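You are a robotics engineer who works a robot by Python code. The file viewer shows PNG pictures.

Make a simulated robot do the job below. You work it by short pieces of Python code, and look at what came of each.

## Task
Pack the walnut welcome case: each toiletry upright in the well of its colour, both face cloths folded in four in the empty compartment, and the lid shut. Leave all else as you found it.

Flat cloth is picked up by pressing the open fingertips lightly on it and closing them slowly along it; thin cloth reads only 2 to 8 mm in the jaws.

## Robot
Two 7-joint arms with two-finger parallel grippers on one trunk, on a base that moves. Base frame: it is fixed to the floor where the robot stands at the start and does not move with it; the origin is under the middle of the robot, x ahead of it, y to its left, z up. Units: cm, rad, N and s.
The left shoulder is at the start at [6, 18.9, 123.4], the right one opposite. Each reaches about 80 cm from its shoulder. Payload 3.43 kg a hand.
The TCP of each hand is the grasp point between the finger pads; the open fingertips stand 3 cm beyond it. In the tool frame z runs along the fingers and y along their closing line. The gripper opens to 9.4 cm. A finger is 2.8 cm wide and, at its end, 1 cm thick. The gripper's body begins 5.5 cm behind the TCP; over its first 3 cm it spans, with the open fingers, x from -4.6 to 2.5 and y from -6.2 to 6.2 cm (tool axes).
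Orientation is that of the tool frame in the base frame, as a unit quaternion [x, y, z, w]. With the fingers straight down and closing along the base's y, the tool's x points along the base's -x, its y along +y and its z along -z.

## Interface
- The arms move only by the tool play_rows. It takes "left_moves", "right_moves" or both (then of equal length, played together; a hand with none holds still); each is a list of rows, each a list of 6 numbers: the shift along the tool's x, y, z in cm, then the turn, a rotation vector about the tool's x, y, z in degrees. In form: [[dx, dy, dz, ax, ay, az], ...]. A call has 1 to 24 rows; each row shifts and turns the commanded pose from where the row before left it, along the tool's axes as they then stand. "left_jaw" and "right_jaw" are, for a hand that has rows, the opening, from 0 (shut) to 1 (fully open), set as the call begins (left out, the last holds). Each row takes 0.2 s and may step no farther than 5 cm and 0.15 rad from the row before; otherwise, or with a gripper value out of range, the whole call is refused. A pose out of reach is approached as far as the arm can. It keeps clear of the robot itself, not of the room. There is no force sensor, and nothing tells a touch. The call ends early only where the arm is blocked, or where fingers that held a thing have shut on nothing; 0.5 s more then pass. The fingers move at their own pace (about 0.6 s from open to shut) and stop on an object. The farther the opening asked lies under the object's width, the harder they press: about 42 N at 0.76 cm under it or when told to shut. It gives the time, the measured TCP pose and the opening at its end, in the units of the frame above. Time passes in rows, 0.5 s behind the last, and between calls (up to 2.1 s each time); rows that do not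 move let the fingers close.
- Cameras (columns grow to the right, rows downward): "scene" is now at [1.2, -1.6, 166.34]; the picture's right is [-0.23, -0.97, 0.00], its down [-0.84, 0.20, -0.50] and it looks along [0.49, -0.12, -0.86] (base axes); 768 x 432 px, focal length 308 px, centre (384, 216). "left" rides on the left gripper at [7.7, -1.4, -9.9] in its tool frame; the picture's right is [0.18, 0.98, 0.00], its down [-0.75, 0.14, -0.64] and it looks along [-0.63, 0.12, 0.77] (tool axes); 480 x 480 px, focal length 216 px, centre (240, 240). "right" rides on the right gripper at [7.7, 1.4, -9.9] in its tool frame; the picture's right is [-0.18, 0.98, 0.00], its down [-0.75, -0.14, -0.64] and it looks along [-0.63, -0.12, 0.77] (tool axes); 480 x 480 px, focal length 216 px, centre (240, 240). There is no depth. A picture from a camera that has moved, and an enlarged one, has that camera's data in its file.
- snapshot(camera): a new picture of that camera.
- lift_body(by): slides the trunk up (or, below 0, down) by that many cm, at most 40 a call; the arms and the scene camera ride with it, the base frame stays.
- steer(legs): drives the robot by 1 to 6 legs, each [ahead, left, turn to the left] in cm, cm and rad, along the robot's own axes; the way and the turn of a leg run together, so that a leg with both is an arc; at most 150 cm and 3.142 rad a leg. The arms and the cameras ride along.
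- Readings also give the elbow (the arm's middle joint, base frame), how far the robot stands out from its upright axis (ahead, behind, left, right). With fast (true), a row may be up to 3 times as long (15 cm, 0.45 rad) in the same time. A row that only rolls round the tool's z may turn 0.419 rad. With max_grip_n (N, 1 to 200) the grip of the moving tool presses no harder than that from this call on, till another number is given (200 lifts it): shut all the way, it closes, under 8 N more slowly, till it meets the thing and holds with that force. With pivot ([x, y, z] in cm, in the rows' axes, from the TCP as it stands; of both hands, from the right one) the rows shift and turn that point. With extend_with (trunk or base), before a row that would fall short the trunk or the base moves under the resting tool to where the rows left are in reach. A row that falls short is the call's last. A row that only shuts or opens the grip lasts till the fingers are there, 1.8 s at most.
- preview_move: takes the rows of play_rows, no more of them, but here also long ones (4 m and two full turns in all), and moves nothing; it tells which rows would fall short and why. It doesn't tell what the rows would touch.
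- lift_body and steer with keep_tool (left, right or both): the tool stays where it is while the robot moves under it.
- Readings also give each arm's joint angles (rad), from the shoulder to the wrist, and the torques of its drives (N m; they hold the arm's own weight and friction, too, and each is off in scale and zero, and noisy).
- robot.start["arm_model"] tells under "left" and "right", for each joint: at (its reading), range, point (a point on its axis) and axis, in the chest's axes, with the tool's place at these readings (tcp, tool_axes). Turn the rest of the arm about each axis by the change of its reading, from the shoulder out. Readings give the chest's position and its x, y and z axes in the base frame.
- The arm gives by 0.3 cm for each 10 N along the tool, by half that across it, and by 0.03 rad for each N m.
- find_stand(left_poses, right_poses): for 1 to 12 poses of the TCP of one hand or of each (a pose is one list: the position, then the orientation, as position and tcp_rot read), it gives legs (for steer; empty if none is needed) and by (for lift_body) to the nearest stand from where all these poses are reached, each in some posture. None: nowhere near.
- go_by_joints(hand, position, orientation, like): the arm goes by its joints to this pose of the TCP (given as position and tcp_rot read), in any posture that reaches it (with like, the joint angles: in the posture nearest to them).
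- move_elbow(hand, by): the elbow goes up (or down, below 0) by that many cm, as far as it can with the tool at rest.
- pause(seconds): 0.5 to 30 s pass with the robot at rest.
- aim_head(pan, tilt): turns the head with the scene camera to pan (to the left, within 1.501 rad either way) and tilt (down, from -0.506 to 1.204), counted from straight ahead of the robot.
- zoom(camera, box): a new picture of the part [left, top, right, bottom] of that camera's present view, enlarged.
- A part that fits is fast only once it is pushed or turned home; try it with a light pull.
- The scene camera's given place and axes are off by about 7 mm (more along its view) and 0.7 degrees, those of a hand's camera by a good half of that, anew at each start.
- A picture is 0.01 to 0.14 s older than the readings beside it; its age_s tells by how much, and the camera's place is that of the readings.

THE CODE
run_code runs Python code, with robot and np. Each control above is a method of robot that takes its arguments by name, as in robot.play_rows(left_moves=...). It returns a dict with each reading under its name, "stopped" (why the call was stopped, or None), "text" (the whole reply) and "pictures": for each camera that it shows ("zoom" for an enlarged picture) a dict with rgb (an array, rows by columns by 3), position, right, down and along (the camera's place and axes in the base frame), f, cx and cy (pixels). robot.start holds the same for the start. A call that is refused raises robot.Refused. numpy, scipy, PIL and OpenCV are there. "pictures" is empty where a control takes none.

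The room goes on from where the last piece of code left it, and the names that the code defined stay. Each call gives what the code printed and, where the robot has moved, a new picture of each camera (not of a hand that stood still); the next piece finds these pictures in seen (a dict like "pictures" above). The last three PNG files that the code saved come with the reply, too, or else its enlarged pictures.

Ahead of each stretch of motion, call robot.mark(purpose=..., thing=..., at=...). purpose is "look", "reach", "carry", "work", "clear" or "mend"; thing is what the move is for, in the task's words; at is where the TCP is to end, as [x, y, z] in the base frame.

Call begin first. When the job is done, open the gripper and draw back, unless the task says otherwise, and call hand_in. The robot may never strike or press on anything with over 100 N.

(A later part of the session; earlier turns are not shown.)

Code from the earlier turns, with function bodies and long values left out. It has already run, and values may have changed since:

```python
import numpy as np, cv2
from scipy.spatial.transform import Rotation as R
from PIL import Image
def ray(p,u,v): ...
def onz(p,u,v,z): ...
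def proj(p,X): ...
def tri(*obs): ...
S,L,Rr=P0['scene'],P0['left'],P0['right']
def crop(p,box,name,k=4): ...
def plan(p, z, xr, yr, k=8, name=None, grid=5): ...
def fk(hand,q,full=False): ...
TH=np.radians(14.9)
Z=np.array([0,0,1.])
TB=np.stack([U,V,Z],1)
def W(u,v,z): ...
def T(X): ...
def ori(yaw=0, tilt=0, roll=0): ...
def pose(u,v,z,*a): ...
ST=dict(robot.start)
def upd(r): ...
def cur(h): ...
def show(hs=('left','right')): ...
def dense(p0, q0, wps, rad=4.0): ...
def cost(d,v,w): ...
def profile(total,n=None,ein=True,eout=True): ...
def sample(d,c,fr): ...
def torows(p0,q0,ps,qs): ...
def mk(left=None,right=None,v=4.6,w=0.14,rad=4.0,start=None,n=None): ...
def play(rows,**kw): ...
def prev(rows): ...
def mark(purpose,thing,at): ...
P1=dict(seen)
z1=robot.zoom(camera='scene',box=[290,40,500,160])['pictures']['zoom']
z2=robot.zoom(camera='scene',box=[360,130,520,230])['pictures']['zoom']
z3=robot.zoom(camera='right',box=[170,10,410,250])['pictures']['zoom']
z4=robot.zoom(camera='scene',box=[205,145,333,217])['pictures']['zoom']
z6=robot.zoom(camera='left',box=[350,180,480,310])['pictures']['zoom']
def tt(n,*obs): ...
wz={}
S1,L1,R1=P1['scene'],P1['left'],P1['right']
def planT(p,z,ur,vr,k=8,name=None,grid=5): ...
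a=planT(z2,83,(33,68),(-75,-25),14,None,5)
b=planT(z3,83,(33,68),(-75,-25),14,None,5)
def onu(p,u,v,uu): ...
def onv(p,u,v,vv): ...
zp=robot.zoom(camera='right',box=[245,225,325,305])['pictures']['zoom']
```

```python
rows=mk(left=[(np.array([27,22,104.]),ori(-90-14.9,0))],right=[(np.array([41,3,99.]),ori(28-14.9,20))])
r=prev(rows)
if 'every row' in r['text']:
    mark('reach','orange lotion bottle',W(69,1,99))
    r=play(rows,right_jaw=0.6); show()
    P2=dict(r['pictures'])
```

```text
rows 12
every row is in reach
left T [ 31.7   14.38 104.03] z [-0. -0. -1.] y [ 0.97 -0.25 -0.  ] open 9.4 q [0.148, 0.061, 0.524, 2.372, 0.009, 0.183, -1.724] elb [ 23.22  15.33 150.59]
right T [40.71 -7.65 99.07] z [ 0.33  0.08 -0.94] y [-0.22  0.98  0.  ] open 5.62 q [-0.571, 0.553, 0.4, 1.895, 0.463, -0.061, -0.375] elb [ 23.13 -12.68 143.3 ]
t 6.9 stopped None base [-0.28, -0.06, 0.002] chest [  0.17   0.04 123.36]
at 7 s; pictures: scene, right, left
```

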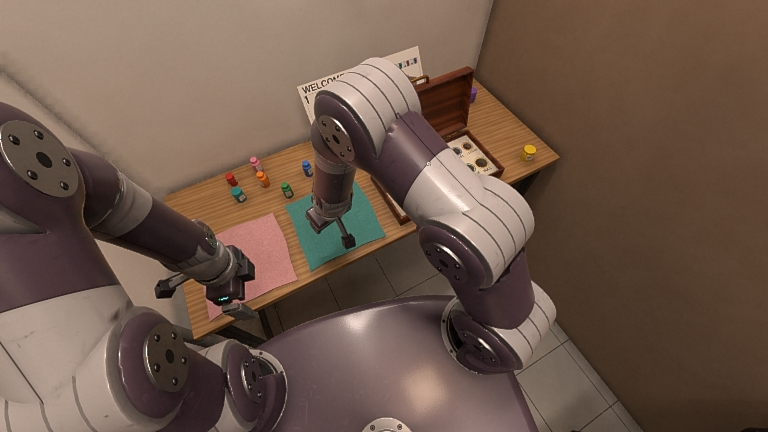

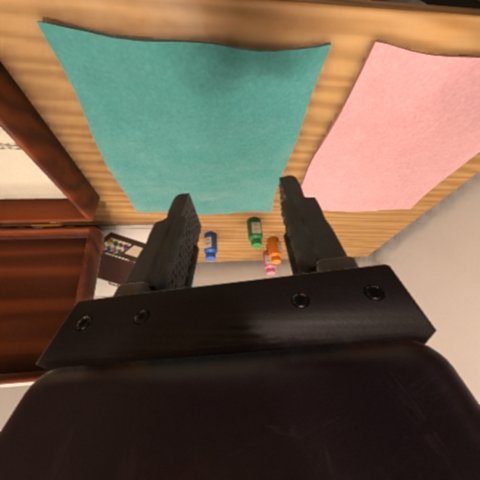

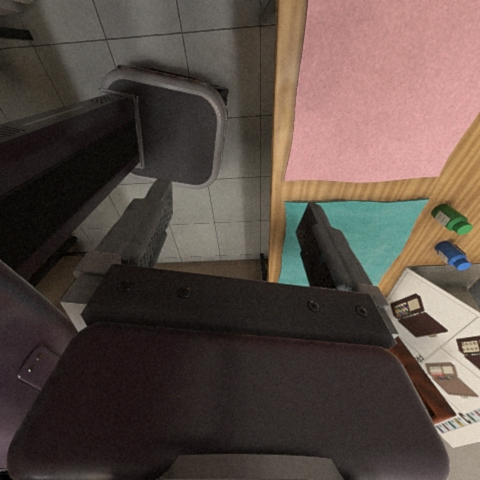

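```python
L2=seen['left']; R2=seen['right']
zR2=robot.zoom(camera='right',box=[190,195,300,305])['pictures']['zoom']
for uv in [(80,335),(40,300),(0,262),(0,255),(70,225),(139,165),(0,130)]:
    o,d=ray(L2,*uv); print(uv,[o+d*(y-o[1])/d[1] for y in (15,8,0,-10)])
# tips of the card
print(tri((L2,409,267),(S1,331,176))[0]@TB)
```

```text
(80, 335) [array([ 18.19,  15.  , 107.6 ]), array([ 14.73,   8.  , 104.54]), array([ 10.78,   0.  , 101.04]), array([  5.84, -10.  ,  96.66])]
(40, 300) [array([ 14.57,  15.  , 105.53]), array([  9.41,   8.  , 101.48]), array([ 3.5 , -0.  , 96.85]), array([ -3.89, -10.  ,  91.07])]
(0, 262) [array([ 10.08,  15.  , 102.79]), array([ 2.78,  8.  , 97.44]), array([-5.57, -0.  , 91.34]), array([-15.99, -10.  ,  83.7 ])]
(0, 255) [array([  9.58,  15.  , 102.14]), array([ 2.04,  8.  , 96.48]), array([-6.57,  0.  , 90.02]), array([-17.33, -10.  ,  81.94])]
(70, 225) [array([12.03, 15.  , 97.62]), array([ 5.66,  8.  , 89.82]), array([-1.62,  0.  , 80.91]), array([-10.73, -10.  ,  69.77])]
(139, 165) [array([12.98, 15.  , 82.23]), array([ 7.06,  8.  , 67.13]), array([ 0.29,  0.  , 49.88]), array([ -8.17, -10.  ,  28.32])]
(0, 130) [array([-8.22, 15.  , 78.75]), array([-24.18,   8.  ,  62.02]), array([-42.44,   0.  ,  42.89]), array([-65.25, -10.  ,  18.97])]
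[ 68.58 -17.5   79.77]
at 7 s; pictures: 027_zoom.png
```

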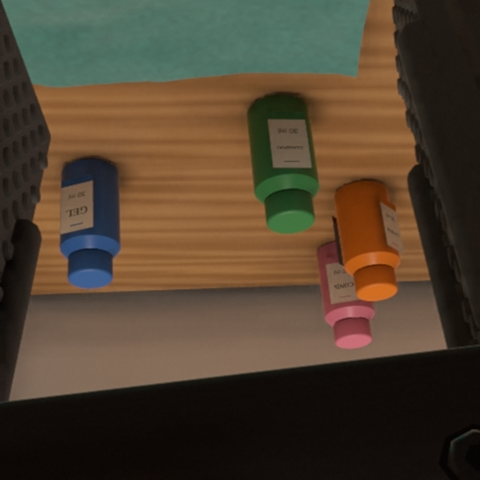

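```python
def leg_to(u,v,hd=0.0):
    x,y,h=ST['robot x, y, heading']; g=W(u,v,0); dth=TH+hd-h
    d=R.from_euler('z',-(h+dth/2)).apply([g[0]-x,g[1]-y,0]); s=np.sinc(dth/2/np.pi)
    return [round(float(d[0]/s),2),round(float(d[1]/s),2),round(float(dth),4)]
leg=leg_to(28,-2); print(leg)
mark('reach','orange lotion bottle',W(69,1,99))
r=upd(robot.steer(legs=[leg])); show(); print(r['text'])
```

```text
[28.39, 1.65, 0.2581]
left T [ 55.68  19.78 103.99] z [ 0. -0. -1.] y [ 1. -0.  0.] open 9.4 q [0.15, 0.061, 0.524, 2.37, 0.009, 0.185, -1.726] elb [ 47.15  18.5  150.58]
right T [69.92  0.7  99.06] z [ 0.3   0.16 -0.94] y [-0.46  0.89  0.  ] open 5.62 q [-0.569, 0.552, 0.4, 1.897, 0.463, -0.061, -0.377] elb [ 53.97  -8.69 143.29]
t 9.4 stopped None base [28.38, 5.0, 0.258] chest [ 28.77  -2.05 123.35]
time_s: 9.4
left_position: [48.72, 33.43, 103.99]
left_tcp_rot: [0.61, 0.792, 0.0, 0.001]
left_opening: 9.4
left_joint angles: [0.15, 0.061, 0.524, 2.37, 0.009, 0.185, -1.726]
left_joint torques: [-0.33, -7.57, -5.41, -3.06, 0.04, -0.06, 0.05]
left_elbow: [40.81, 30.0, 150.58]
right_position: [67.39, 18.66, 99.06]
right_tcp_rot: [-0.353, 0.919, 0.063, 0.161]
right_opening: 5.62
right_joint angles: [-0.569, 0.552, 0.4, 1.897, 0.463, -0.061, -0.377]
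right_joint torques: [-1.21, -18.03, -10.79, -2.32, 0.09, -0.31, 0.17]
right_elbow: [54.39, 5.48, 143.29]
trunk travel left (down, up): [-80.6, 18.4]
robot x, y, heading: [28.38, 5.0, 0.258]
stands out: [45.0, 25.0, 32.0, 28.0]
chest position: [28.33, 5.42, 123.35]
chest axes: [[0.9678, 0.2519, -0.0022], [-0.2519, 0.9678, -0.0008], [0.0019, 0.0014, 1.0]]
head pan, tilt: [-0.237, 1.04]
at 9 s; pictures: scene, right, left
```

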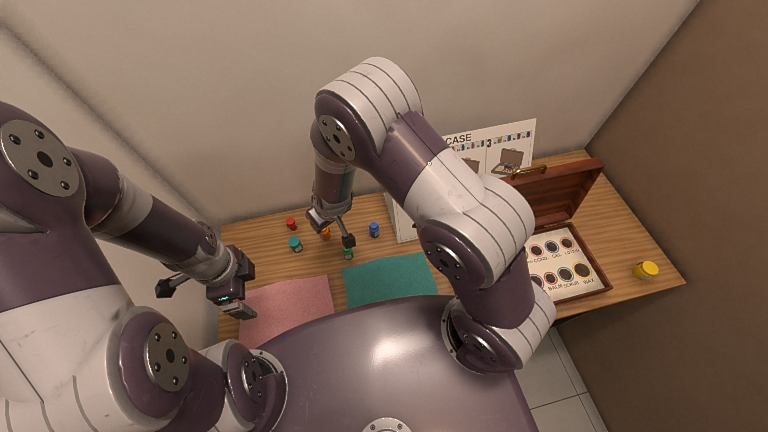

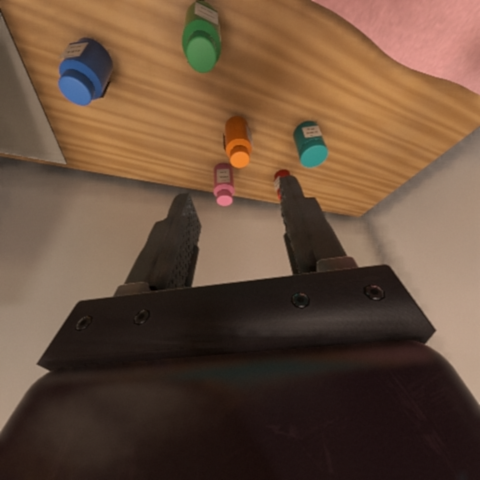

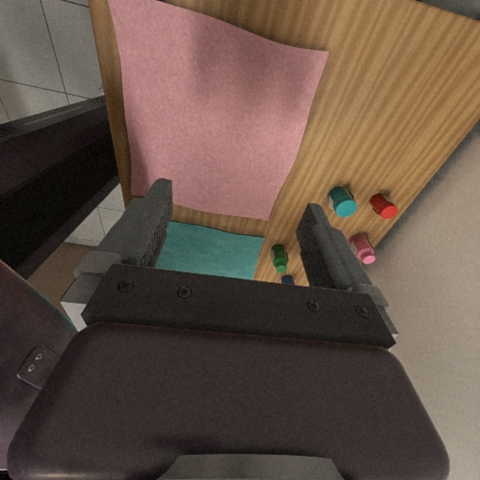

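```python
P3=dict(seen)
def zm(c,box): return robot.zoom(camera=c,box=[int(b) for b in box])['pictures']['zoom']
zA=zm('right',[190,100,330,240]); zB=zm('right',[40,0,240,200]); zC=zm('scene',[500,215,628,305])
```

```text
at 9 s; pictures: 030_zoom.png, 031_zoom.png, 032_zoom.png
```

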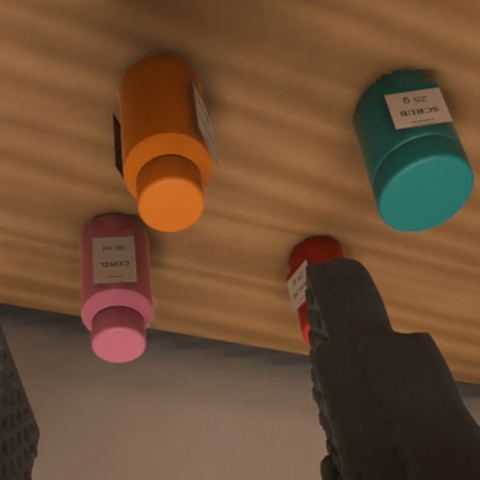

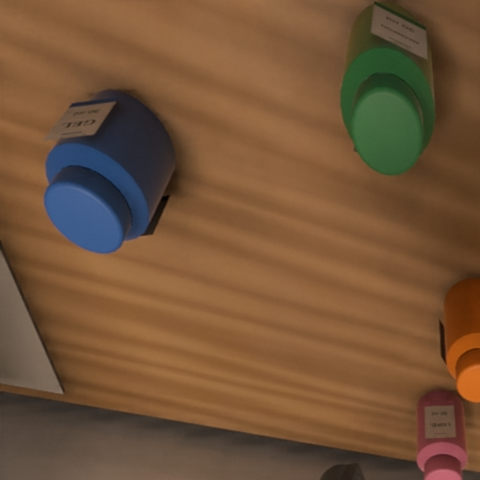

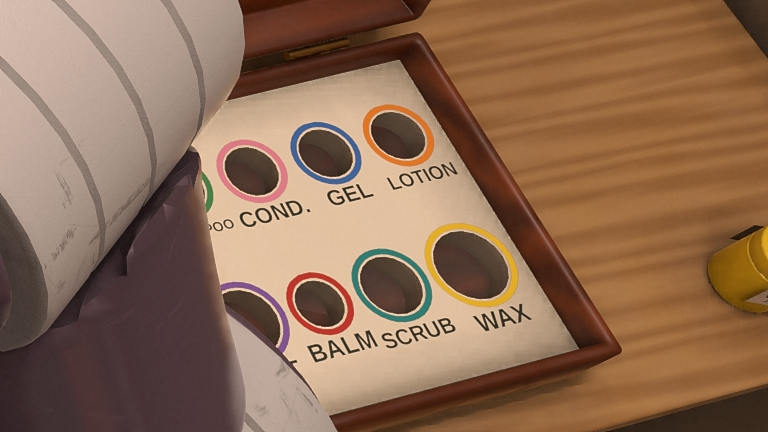

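```python
from scipy.optimize import least_squares
OBS=[]  # (name, cam, pic, u, v)
def ob(n,cam,p,u,v): OBS.append((n,cam,p,u,v))
for n,l in dict(c_orange=[('scene',z4,329,174),('left',z6,302,343),('right',zR2,377,288),('right',zA,171,204)],
 c_pink=[('scene',z4,289,87),('left',z6,421,360),('right',zR2,354,339),('right',zA,119,344)],
 c_green=[('scene',z4,475,239),('left',z6,100,389),('right',zR2,290,220),('right',zB,387,134)],
 c_blue=[('scene',z4,601,107),('right',zR2,90,277),('right',zB,85,217)],
 c_teal=[('scene',z4,184,277),('left',z6,398,189),('right',zA,426,194),('left',P3['left'],345,209)],
 c_red=[('scene',z4,143,186),('left',P3['left'],389,212.5),('scene',P3['scene'],290.3,221)],
 w_green=[('scene',z2,353,137),('right',z3,361,229)],
 w_pink=[('scene',z2,403,115),('right',z3,297,286),('scene',zC,252,171)],
 w_blue=[('scene',z2,453,92),('right',z3,245,332),('scene',zC,326,153)],
 w_orange=[('scene',z2,502,70),('right',z3,202,371),('scene',zC,398,135)],
 w_purple=[('scene',z2,413,212),('right',z3,273,134)],
 w_red=[('scene',z2,463,188),('right',z3,212,211),('scene',zC,320,304)],
 w_teal=[('scene',z2,510,166),('right',z3,164,269),('scene',zC,391,285)],
 w_yellow=[('scene',z2,563,142),('right',z3,121,322),('scene',zC,471,264)],
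 t_tealNL=[('scene',S1,309.5,271),('left',L,165,45),('right',Rr,395,125),('left',L1,239,233),('right',R2,331,43),('left',L2,284,202)],
 t_tealNR=[('scene',S1,385,236.5),('right',Rr,220,194),('right',R2,39,20)],
 t_tealFL=[('scene',z4,474,367),('left',L,199,232),('right',zR2,358,77),('left',P3['left'],264,237),('left',L2,429,199)],
 t_pinkNR=[('scene',S1,297,280),('left',L,202,37),('right',Rr,434,104),('left',L1,242,215),('right',R2,375,41),('left',L2,287,181)],
 t_pinkFR=[('scene',z4,404,408),('left',z6,55,218),('left',L,223,228),('right',Rr,414,248),('left',P3['left'],269,220)],
 t_pinkFL=[('left',L1,478,91),('left',L,365,222),('left',P3['left'],327,52),('right',R2,411,210)],
 t_card=[('scene',S1,331,176),('left',L2,409,267),('right',zB,63,393)][:2],
 ).items():
    for a in l: ob(n,*a)
CAL={c:np.zeros(6) for c in('scene','left','right')}
def corr(p,cam,cal=None,extra=None):
    x=(cal or CAL)[cam]; M=np.stack([p['right'],p['down'],p['along']],1).astype(float)
    Uu,_,Vt=np.linalg.svd(M); M=Uu@Vt
    M2=M@R.from_rotvec(np.radians(x[3:])).as_matrix()
    q=dict(p); q['position']=np.array(p['position'])+M@x[:3]+(0 if extra is None else extra); q['right'],q['down'],q['along']=M2.T
    return q
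def ba(verbose=True,sp=0.15):
    names=sorted({o[0] for o in OBS}); cams=['scene','left','right']
    key=lambda o:(o[1],)+tuple(np.round(o[2]['position'],1))
    views=sorted({key(o) for o in OBS})
    X0=[]
    for n in names:
        os_=[(o[2],o[3],o[4]) for o in OBS if o[0]==n]
        X0.append(onz(*os_[0],82.5) if n[0]=='w' else tri(*os_)[0])
    def unpack(x):
        cal={c:x[6*i:6*i+6] for i,c in enumerate(cams)}; ex=x[18:18+3*len(views)].reshape(-1,3); X=x[18+3*len(views):].reshape(-1,3); return cal,ex,X
    def res(x):
        cal,ex,X=unpack(x); r=[]
        for o in OBS:
            q=corr(o[2],o[1],cal,ex[views.index(key(o))]); e=proj(q,X[names.index(o[0])])-o[3:5]
            r+=list(e/(1.0+o[2]['f']*0.002))
        for c in cams:
            k=1 if c=='scene' else 0.6; r+=list(cal[c][:3]/(0.45*k))+list(cal[c][3:]/(0.45*k))
        r+=list(ex.ravel()/sp)
        wzs=[X[i][2] for i,n in enumerate(names) if n[0]=='w']; r+=list((np.array(wzs)-np.mean(wzs))/0.03)
        return np.array(r)
    sol=least_squares(res,np.r_[np.zeros(18+3*len(views)),np.ravel(X0)],loss='soft_l1')
    cal,ex,X=unpack(sol.x); CAL.update(cal); rr=res(sol.x)[:2*len(OBS)].reshape(-1,2)
    if verbose:
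        print(cal)
        for v_,e in zip(views,ex): print(v_[0],T(v_[1:]),T(e))
        for i,n in enumerate(names): print(n,T(X[i]),np.round([np.linalg.norm(rr[j]) for j,o in enumerate(OBS) if o[0]==n],1))
    return {n:T(X[i]) for i,n in enumerate(names)}
PT=ba()
```

```text
{'scene': array([ 0.06,  0.15,  0.34, -0.2 , -0.15,  1.07]), 'left': array([-0.04, -0.08, -0.36,  0.07, -0.23,  0.16]), 'right': array([ 0.1 ,  0.27,  1.03, -0.4 ,  0.37, -0.04])}
left [ 32.31  22.24 114.1 ] [-0.04  0.03 -0.03]
left [ 34.47  27.67 113.1 ] [-0.05 -0.06 -0.04]
left [ 40.88  10.13 110.9 ] [-0.12  0.07  0.05]
left [ 54.29  27.46 114.  ] [ 0.03 -0.01  0.05]
right [ 23.7  -12.83 111.  ] [0.07 0.11 0.08]
right [ 29.87  -8.67 105.9 ] [ 0.05  0.01 -0.06]
right [ 32.72 -46.99 109.7 ] [ 0.03 -0.06  0.06]
right [ 59.72  -3.06 105.9 ] [ 0.02 -0.06 -0.08]
scene [  0.72  -1.95 166.3 ] [-0.   -0.03 -0.01]
scene [ 29.76  -3.67 166.3 ] [-0.01  0.03 -0.03]
c_blue [ 72.78 -11.22  85.66] [0.2 0.1 0.1]
c_green [67.84 -1.95 85.53] [0.1 1.2 0.5 0.4]
c_orange [75.96  3.6  85.57] [0.3 0.3 0.6 0.4]
c_pink [82.98  3.6  85.65] [0.2 0.2 0.5 0.3]
c_red [81.78 12.97 84.05] [0.1 0.1 0.3]
c_teal [74.21 12.57 84.47] [0.2 0.2 0.2 0.7]
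t_card [ 68.56 -17.52  79.72] [0.6 0.3]
t_pinkFL [64.18 30.17 80.48] [0.2 0.6 0.1 0.6]
t_pinkFR [63.74  5.25 79.98] [0.5 0.4 0.1 0.2 0.5]
t_pinkNR [38.5   6.41 80.07] [0.5 0.6 0.7 0.2 0.4 1.7]
t_tealFL [63.9   1.12 80.59] [0.2 0.8 0.6 1.1 0.3]
t_tealNL [38.8   2.23 79.96] [0.9 0.4 0.9 0.4 0.6 0.8]
t_tealNR [ 37.85 -22.56  80.51] [0.7 0.7 0.3]
w_blue [ 53.77 -60.11  82.5 ] [0.2 0.2 0.2]
w_green [ 54.01 -50.39  82.5 ] [0.1 0.1]
w_orange [ 53.71 -65.01  82.5 ] [0.2 0.3 0.2]
w_pink [ 53.89 -55.24  82.5 ] [0.2 0.1 0.1]
w_purple [ 45.38 -50.2   82.5 ] [0.1 0. ]
w_red [ 45.37 -54.91  82.5 ] [0.2 0.1 0.2]
w_teal [ 45.28 -59.46  82.5 ] [0.1 0.1 0.1]
w_yellow [ 45.2 -64.6  82.5] [0.1 0.2 0.2]
at 9 s; pictures: none, as the robot has not moved
```

```python
def C(p,cam='right'): return corr(p,cam)
def circ(c,r,ax=Z,n=60):
    ax=np.array(ax,float)/np.linalg.norm(ax); a=np.cross(ax,[1,0,0] if abs(ax[0])<0.9 else [0,1,0]); a/=np.linalg.norm(a); b=np.cross(ax,a)
    t=np.linspace(0,2*np.pi,n); return np.array(c)+r*(np.outer(np.cos(t),a)+np.outer(np.sin(t),b))
def draw(p,curves,name,k=2,col=(255,255,0)):
    im=cv2.resize(np.ascontiguousarray(p['rgb']),None,fx=k,fy=k,interpolation=cv2.INTER_CUBIC)
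    for c in curves:
        c=np.atleast_2d(c); uv=np.array([proj(p,x) for x in c])*k-0.5
        if len(uv)==1: cv2.drawMarker(im,tuple(int(round(a)) for a in uv[0]),col,cv2.MARKER_CROSS,10,1)
        else: cv2.polylines(im,[np.round(uv*16).astype(np.int32)],False,col,1,cv2.LINE_AA,4)
    Image.fromarray(im).save(name); return im
def tool2b(h,x):
    p,q=cur(h); return p+q.apply(x)
def fingers(h):
    o=ST[h+'_opening']/2
    return [tool2b(h,np.array([[1.4,s*o,-2],[1.4,s*o,3],[-1.4,s*o,3],[-1.4,s*o,-2]])) for s in(1,-1)]+[tool2b(h,np.array([[1.4,s*o,3],[1.4,s*(o+1),3]])) for s in(1,-1)]
ZT=79.6
def bottle(c,rb=1.4,rc=0.95,hs=4.7,z0=ZT):
    return [circ(W(c[0],c[1],z0),rb),circ(W(c[0],c[1],z0+hs),rb),circ(W(*c),rc)]
zF=zm('right',[140,140,340,340])
draw(C(zF),fingers('right'),'a.png')
draw(C(zA),bottle(PT['c_orange'])+bottle(PT['c_pink'])+bottle(PT['c_teal'],1.6,1.6,3.6),'b.png')
draw(C(zR2),bottle(PT['c_orange'])+bottle(PT['c_green'])+bottle(PT['c_blue']),'c.png')
```

```text
at 9 s; pictures: a.png, b.png, c.png
```

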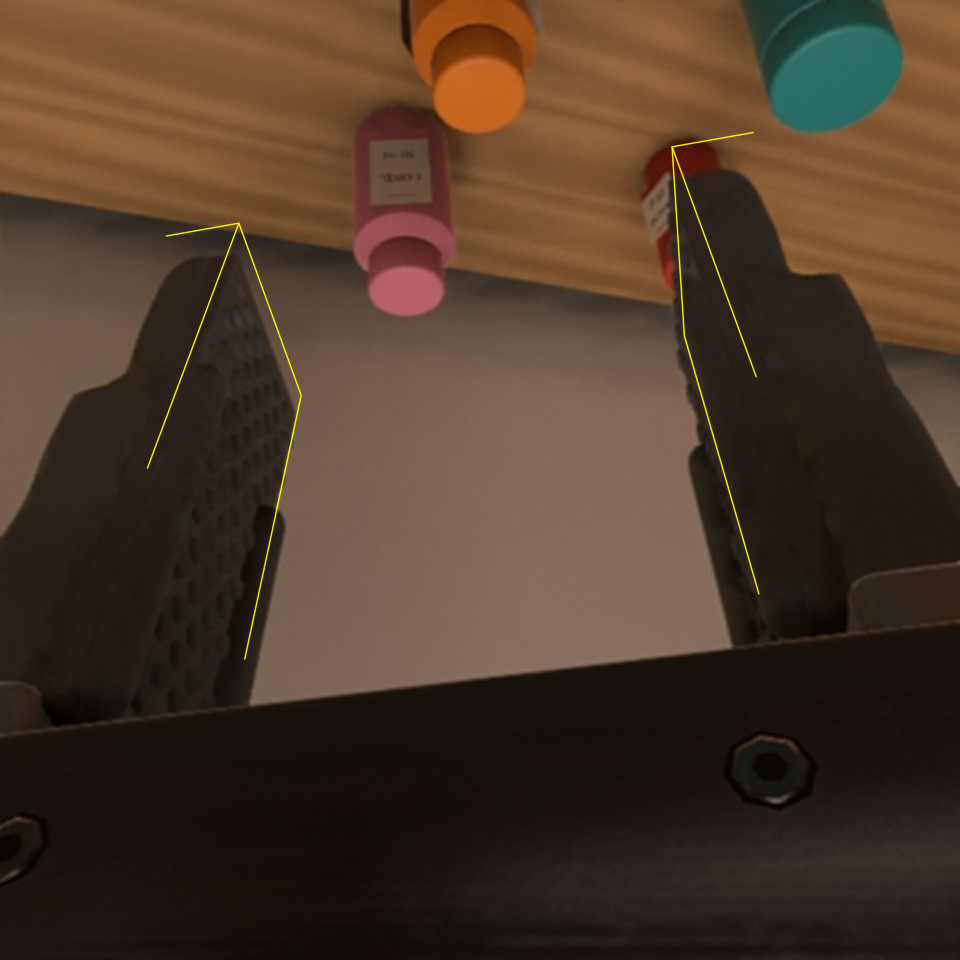

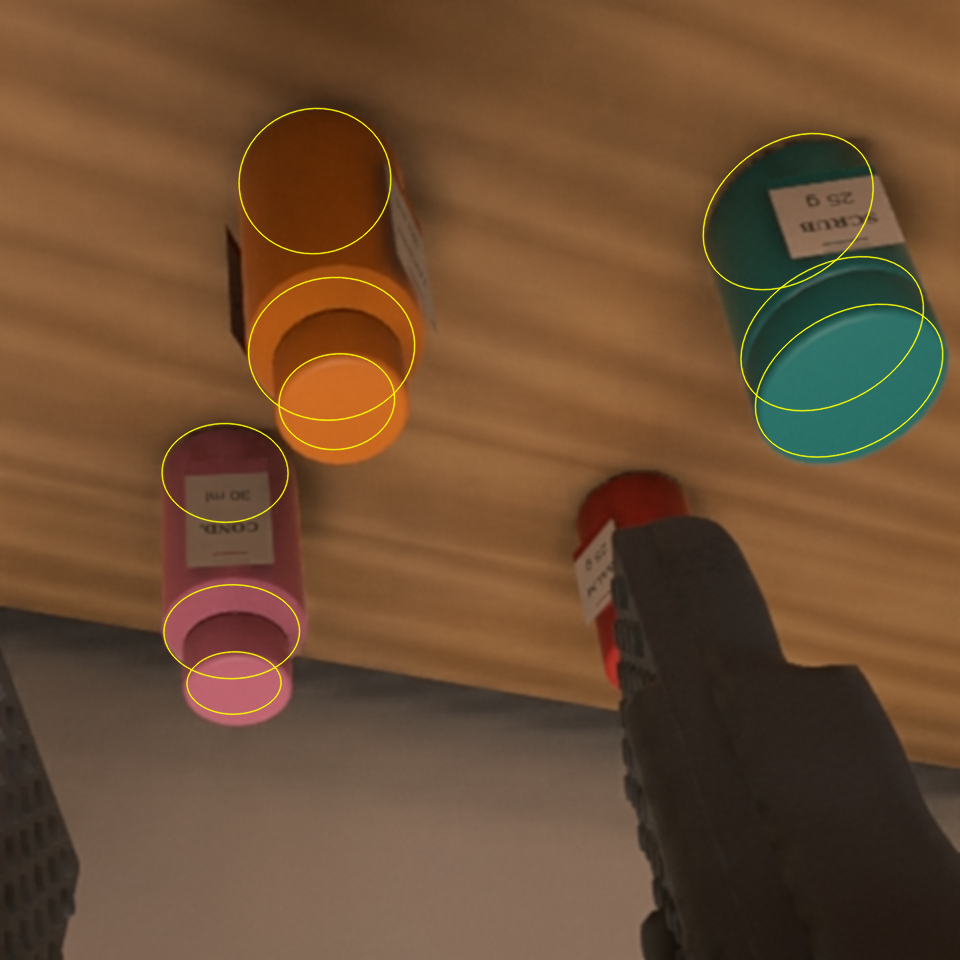

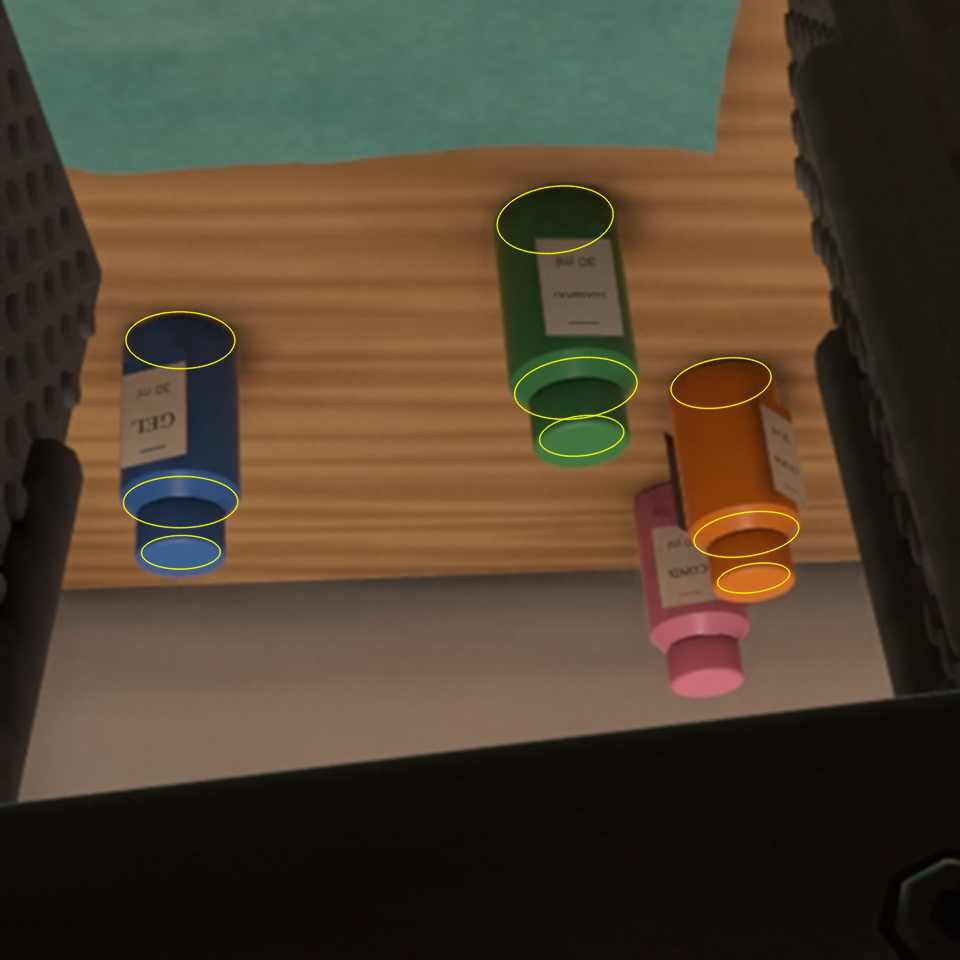

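```python
ZT=79.65
GD=2.35
def tcp_for(u,v,zg,q): return W(u,v,zg)-q.apply([0,0,GD])
q=ori(28,20); tgt=tcp_for(76.0,3.65,ZT+3.6,q)
rows=mk(right=[(tgt,q)],v=3.5)
mark('reach','orange lotion bottle',tgt)
r=play(rows,right_jaw=0.6); show(['right'])
zG=zm('right',[150,110,330,290])
def bottle(c,rb=1.47,rc=1.07,hs=4.5,ht=6.1,z0=None):
    z0=ZT if z0 is None else z0
    return [circ(W(c[0],c[1],z0),rb),circ(W(c[0],c[1],z0+hs),rb),circ(W(c[0],c[1],z0+ht),rc)]
draw(C(zG),bottle((76.0,3.65))+fingers('right'),'a.png')
```

```text
STOPPED stopped in row 6 (right hand): the arm was blocked; the commanded pose is now the measured one
right T [74.57  2.91 87.4 ] z [ 0.31  0.15 -0.94] y [-0.46  0.89 -0.01] open 5.62 q [-0.557, 0.935, 0.482, 1.452, 0.377, -0.084, -0.314] elb [ 59.07  -5.89 131.8 ]
t 11.1 stopped stopped in row 6 (right hand): the arm was blocked; the commanded pose is now the measured one base [28.37, 5.0, 0.258] chest [ 28.62  -2.06 123.37]
at 11 s; pictures: scene, right, a.png
```

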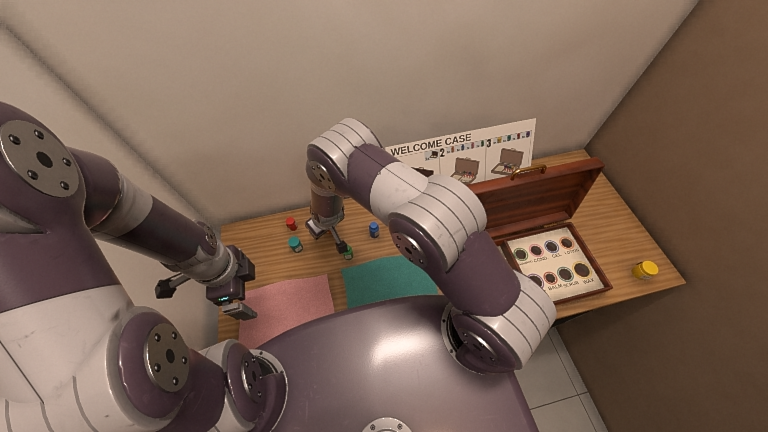

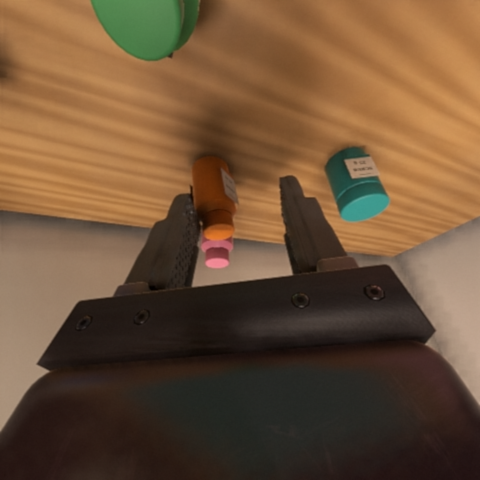

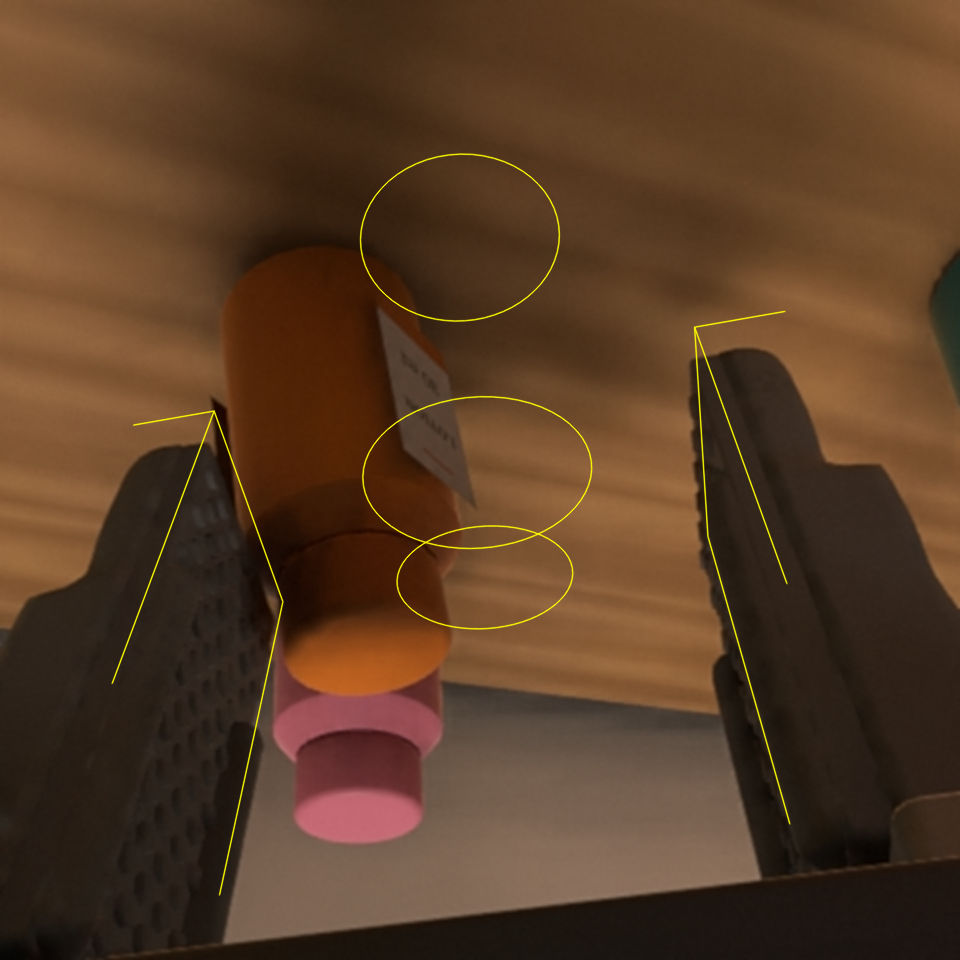

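```python
print(r['text'])
P4=dict(seen)
cv=[]
for n in('orange','pink','green','blue'): cv+=bottle(PT['c_'+n])
cv+=bottle(PT['c_teal'],1.62,1.62,3.5,4.9)+bottle(PT['c_red'],1.3,1.3,3.3,4.45)
draw(C(P4['right']),cv,'a.png')
zS=zm('scene',[280,195,390,275])
draw(C(zS,'scene'),cv,'b.png',k=1.5)
print(T(P4['right']['position']),P4['right']['age_s'])
```

```text
time_s: 11.1
left_position: [48.6, 33.38, 104.0]
left_tcp_rot: [0.61, 0.792, 0.0, 0.001]
left_opening: 9.4
left_joint angles: [0.15, 0.061, 0.524, 2.37, 0.01, 0.183, -1.726]
left_joint torques: [-0.37, -6.3, -5.85, -3.67, -0.01, 0.02, 0.09]
left_elbow: [40.81, 30.0, 150.58]
right_position: [71.31, 21.99, 87.4]
right_tcp_rot: [-0.358, 0.917, 0.06, 0.164]
right_opening: 5.62
right_joint angles: [-0.557, 0.935, 0.482, 1.452, 0.377, -0.084, -0.314]
right_joint torques: [-1.63, -17.78, -9.85, -1.55, 0.2, -0.07, 0.07]
right_elbow: [58.6, 9.5, 131.8]
right joints allow a turn about the tool's z of: [5.76, -2.967]
trunk travel left (down, up): [-80.6, 18.4]
robot x, y, heading: [28.37, 5.0, 0.258]
stands out: [50.0, 25.0, 32.0, 28.0]
chest position: [28.19, 5.37, 123.37]
chest axes: [[0.9678, 0.2518, -0.001], [-0.2518, 0.9678, -0.0006], [0.0008, 0.0008, 1.0]]
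head pan, tilt: [-0.237, 1.04]
stopped in row 6 (right hand): the arm was blocked; the commanded pose is now the measured one
[64.3  -0.84 94.17] 0.088
at 11 s; pictures: a.png, b.png
```

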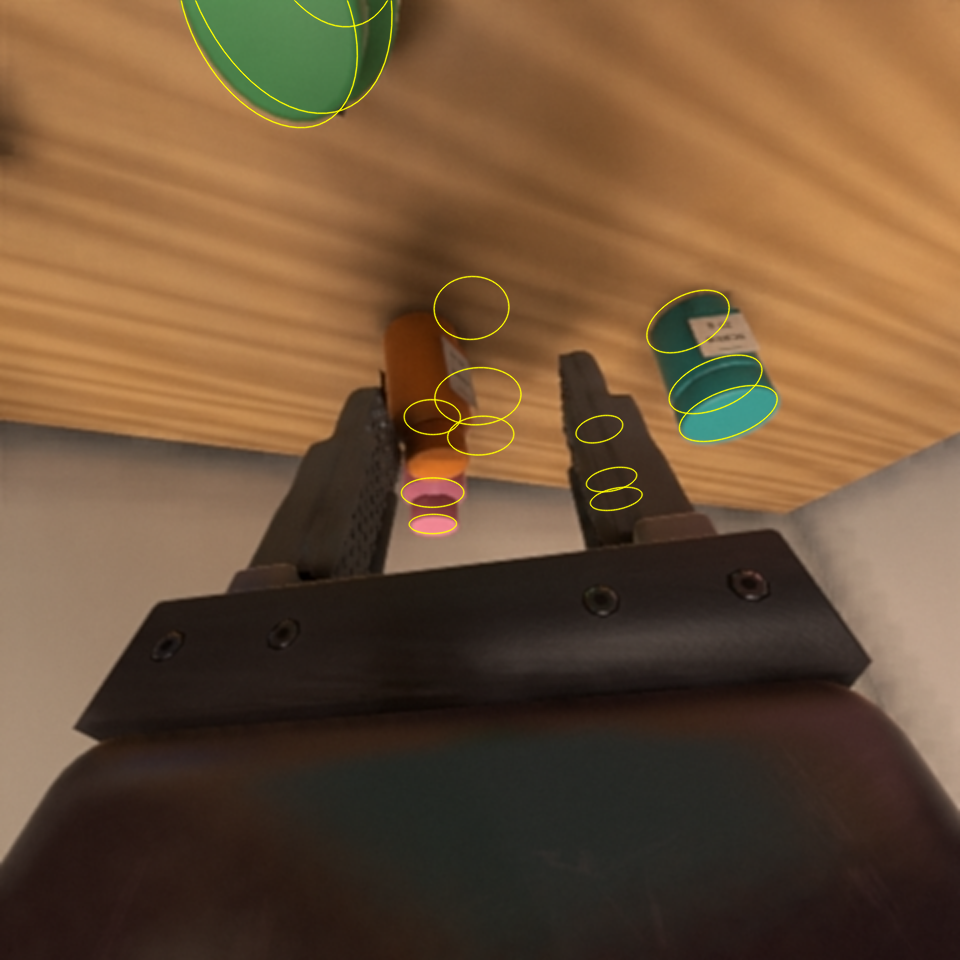

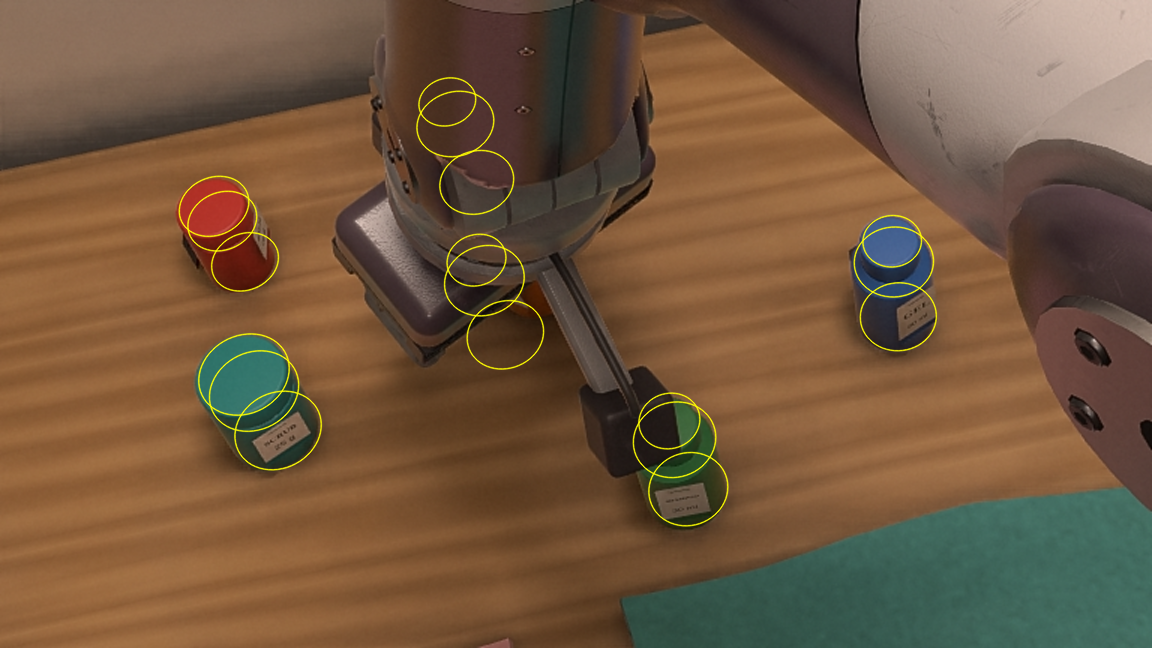

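```python
print(np.array(rows['right_moves']))
p=C(zG)
print('cap',T(onz(p,367/2,652/2,ZT+6.1)),'base near',T(onz(p,320/2,246/2,ZT)))
c=T(onz(p,367/2,652/2,ZT+6.1))
draw(p,bottle(c),'a.png')
print(ST['right_position'],T(tgt))
print([a for a in dir(robot) if not a.startswith('_')])
```

```text
[[-0.11 -0.02  1.72 -0.02 -0.01 -0.1 ]
 [-0.2  -0.04  3.12 -0.04 -0.02 -0.18]
 [-0.2  -0.04  3.12 -0.04 -0.02 -0.18]
 [-0.2  -0.05  3.12 -0.04 -0.02 -0.18]
 [-0.16 -0.04  2.5  -0.03 -0.01 -0.14]
 [-0.08 -0.02  1.25 -0.01 -0.01 -0.07]]
cap [77.91  2.63 85.75] base near [76.58  1.67 79.65]
[71.31, 21.99, 87.4] [75.29  3.27 85.46]
['Refused', 'start']
at 11 s; pictures: a.png
```

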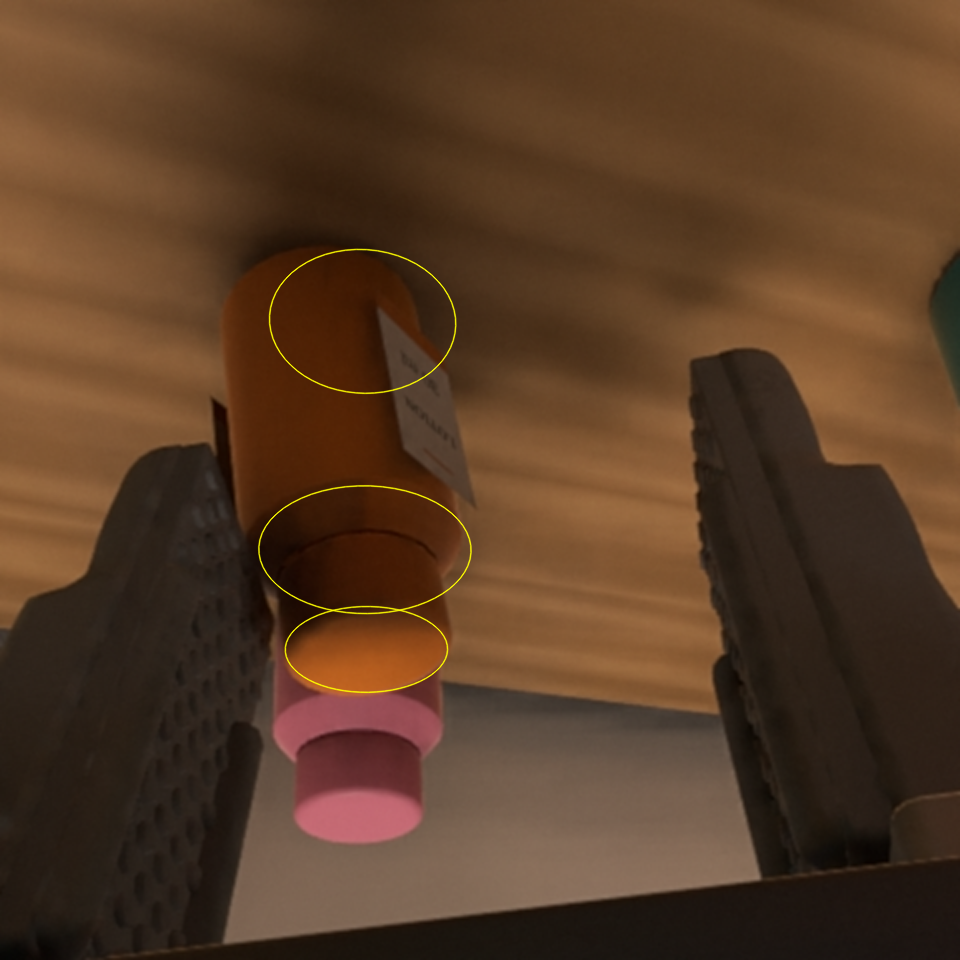

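```python
p,q=cur('right'); tgt=p+q.apply([0,-2.3,0])
mark('mend','orange lotion bottle',tgt)
rows=mk(right=[(tgt,q)],v=0.6)
r=play(rows); show(['right'])
zG=zm('right',[150,110,330,290])
draw(C(zG),bottle((78.1,2.0))+fingers('right'),'a.png')
```

```text
right T [75.64  0.9  87.22] z [ 0.3   0.15 -0.94] y [-0.46  0.89 -0.01] open 5.62 q [-0.497, 0.853, 0.658, 1.319, 0.194, -0.038, -0.187] elb [ 59.06  -7.85 131.3 ]
t 12.6 stopped None base [28.38, 5.01, 0.258] chest [ 28.67  -2.04 123.36]
at 13 s; pictures: scene, right, a.png
```

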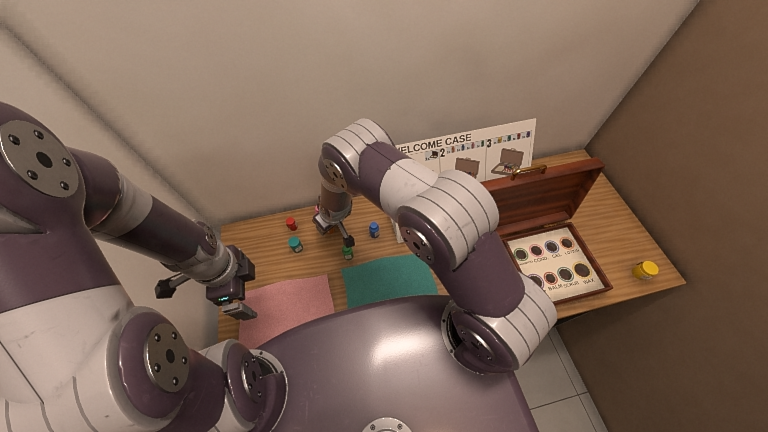

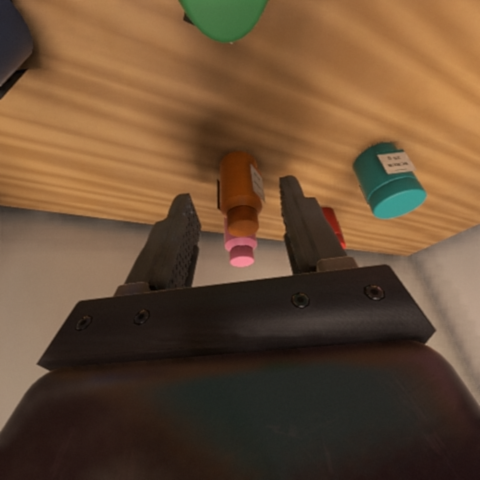

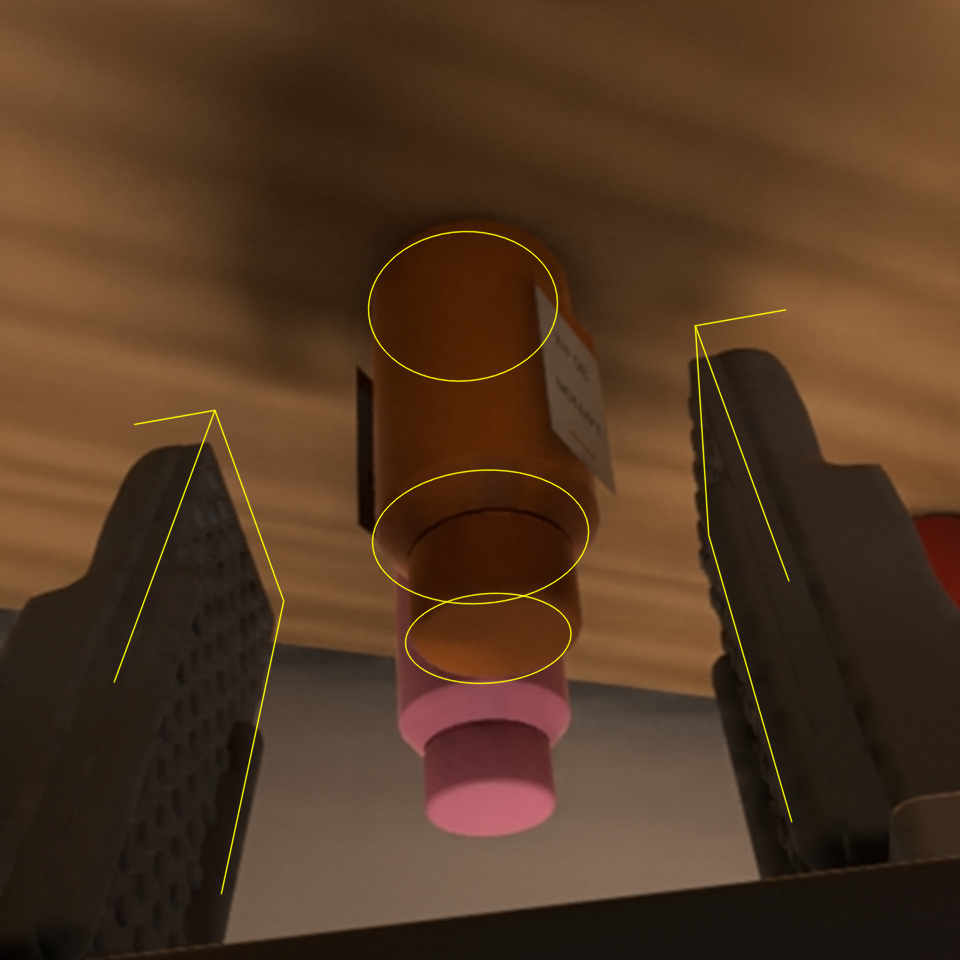

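```python
q=ori(27.5,20); tgt=tcp_for(77.85,2.05,ZT+3.6,q)
mark('reach','orange lotion bottle',tgt)
r=play(mk(right=[(tgt,q)],v=0.8)); show(['right'])
zG=zm('right',[150,110,330,290])
draw(C(zG),bottle((77.85,2.05))+fingers('right'),'a.png')
Z6=[0,0,0,0,0,0]
if not r['stopped']:
    r=upd(robot.play_rows(right_moves=[Z6],right_jaw=0.0,max_grip_n=15)); show(['right'])
    zH=zm('right',[150,110,330,290])
    draw(C(zH),bottle((77.85,2.05))+fingers('right'),'b.png')
```

```text
right T [77.09  1.68 85.46] z [ 0.3   0.16 -0.94] y [-0.47  0.88  0.  ] open 5.62 q [-0.496, 0.93, 0.667, 1.189, 0.187, 0.003, -0.182] elb [ 59.53  -7.67 129.  ]
t 13.9 stopped None base [28.38, 5.0, 0.258] chest [ 28.68  -2.03 123.36]
right T [77.12  1.69 85.49] z [ 0.3   0.16 -0.94] y [-0.46  0.89  0.  ] open 2.89 q [-0.496, 0.946, 0.63, 1.216, 0.183, -0.002, -0.175] elb [ 59.78  -7.52 129.09]
t 16.8 stopped None base [28.38, 5.0, 0.258] chest [ 28.67  -2.04 123.36]
at 17 s; pictures: scene, right, a.png, b.png
```

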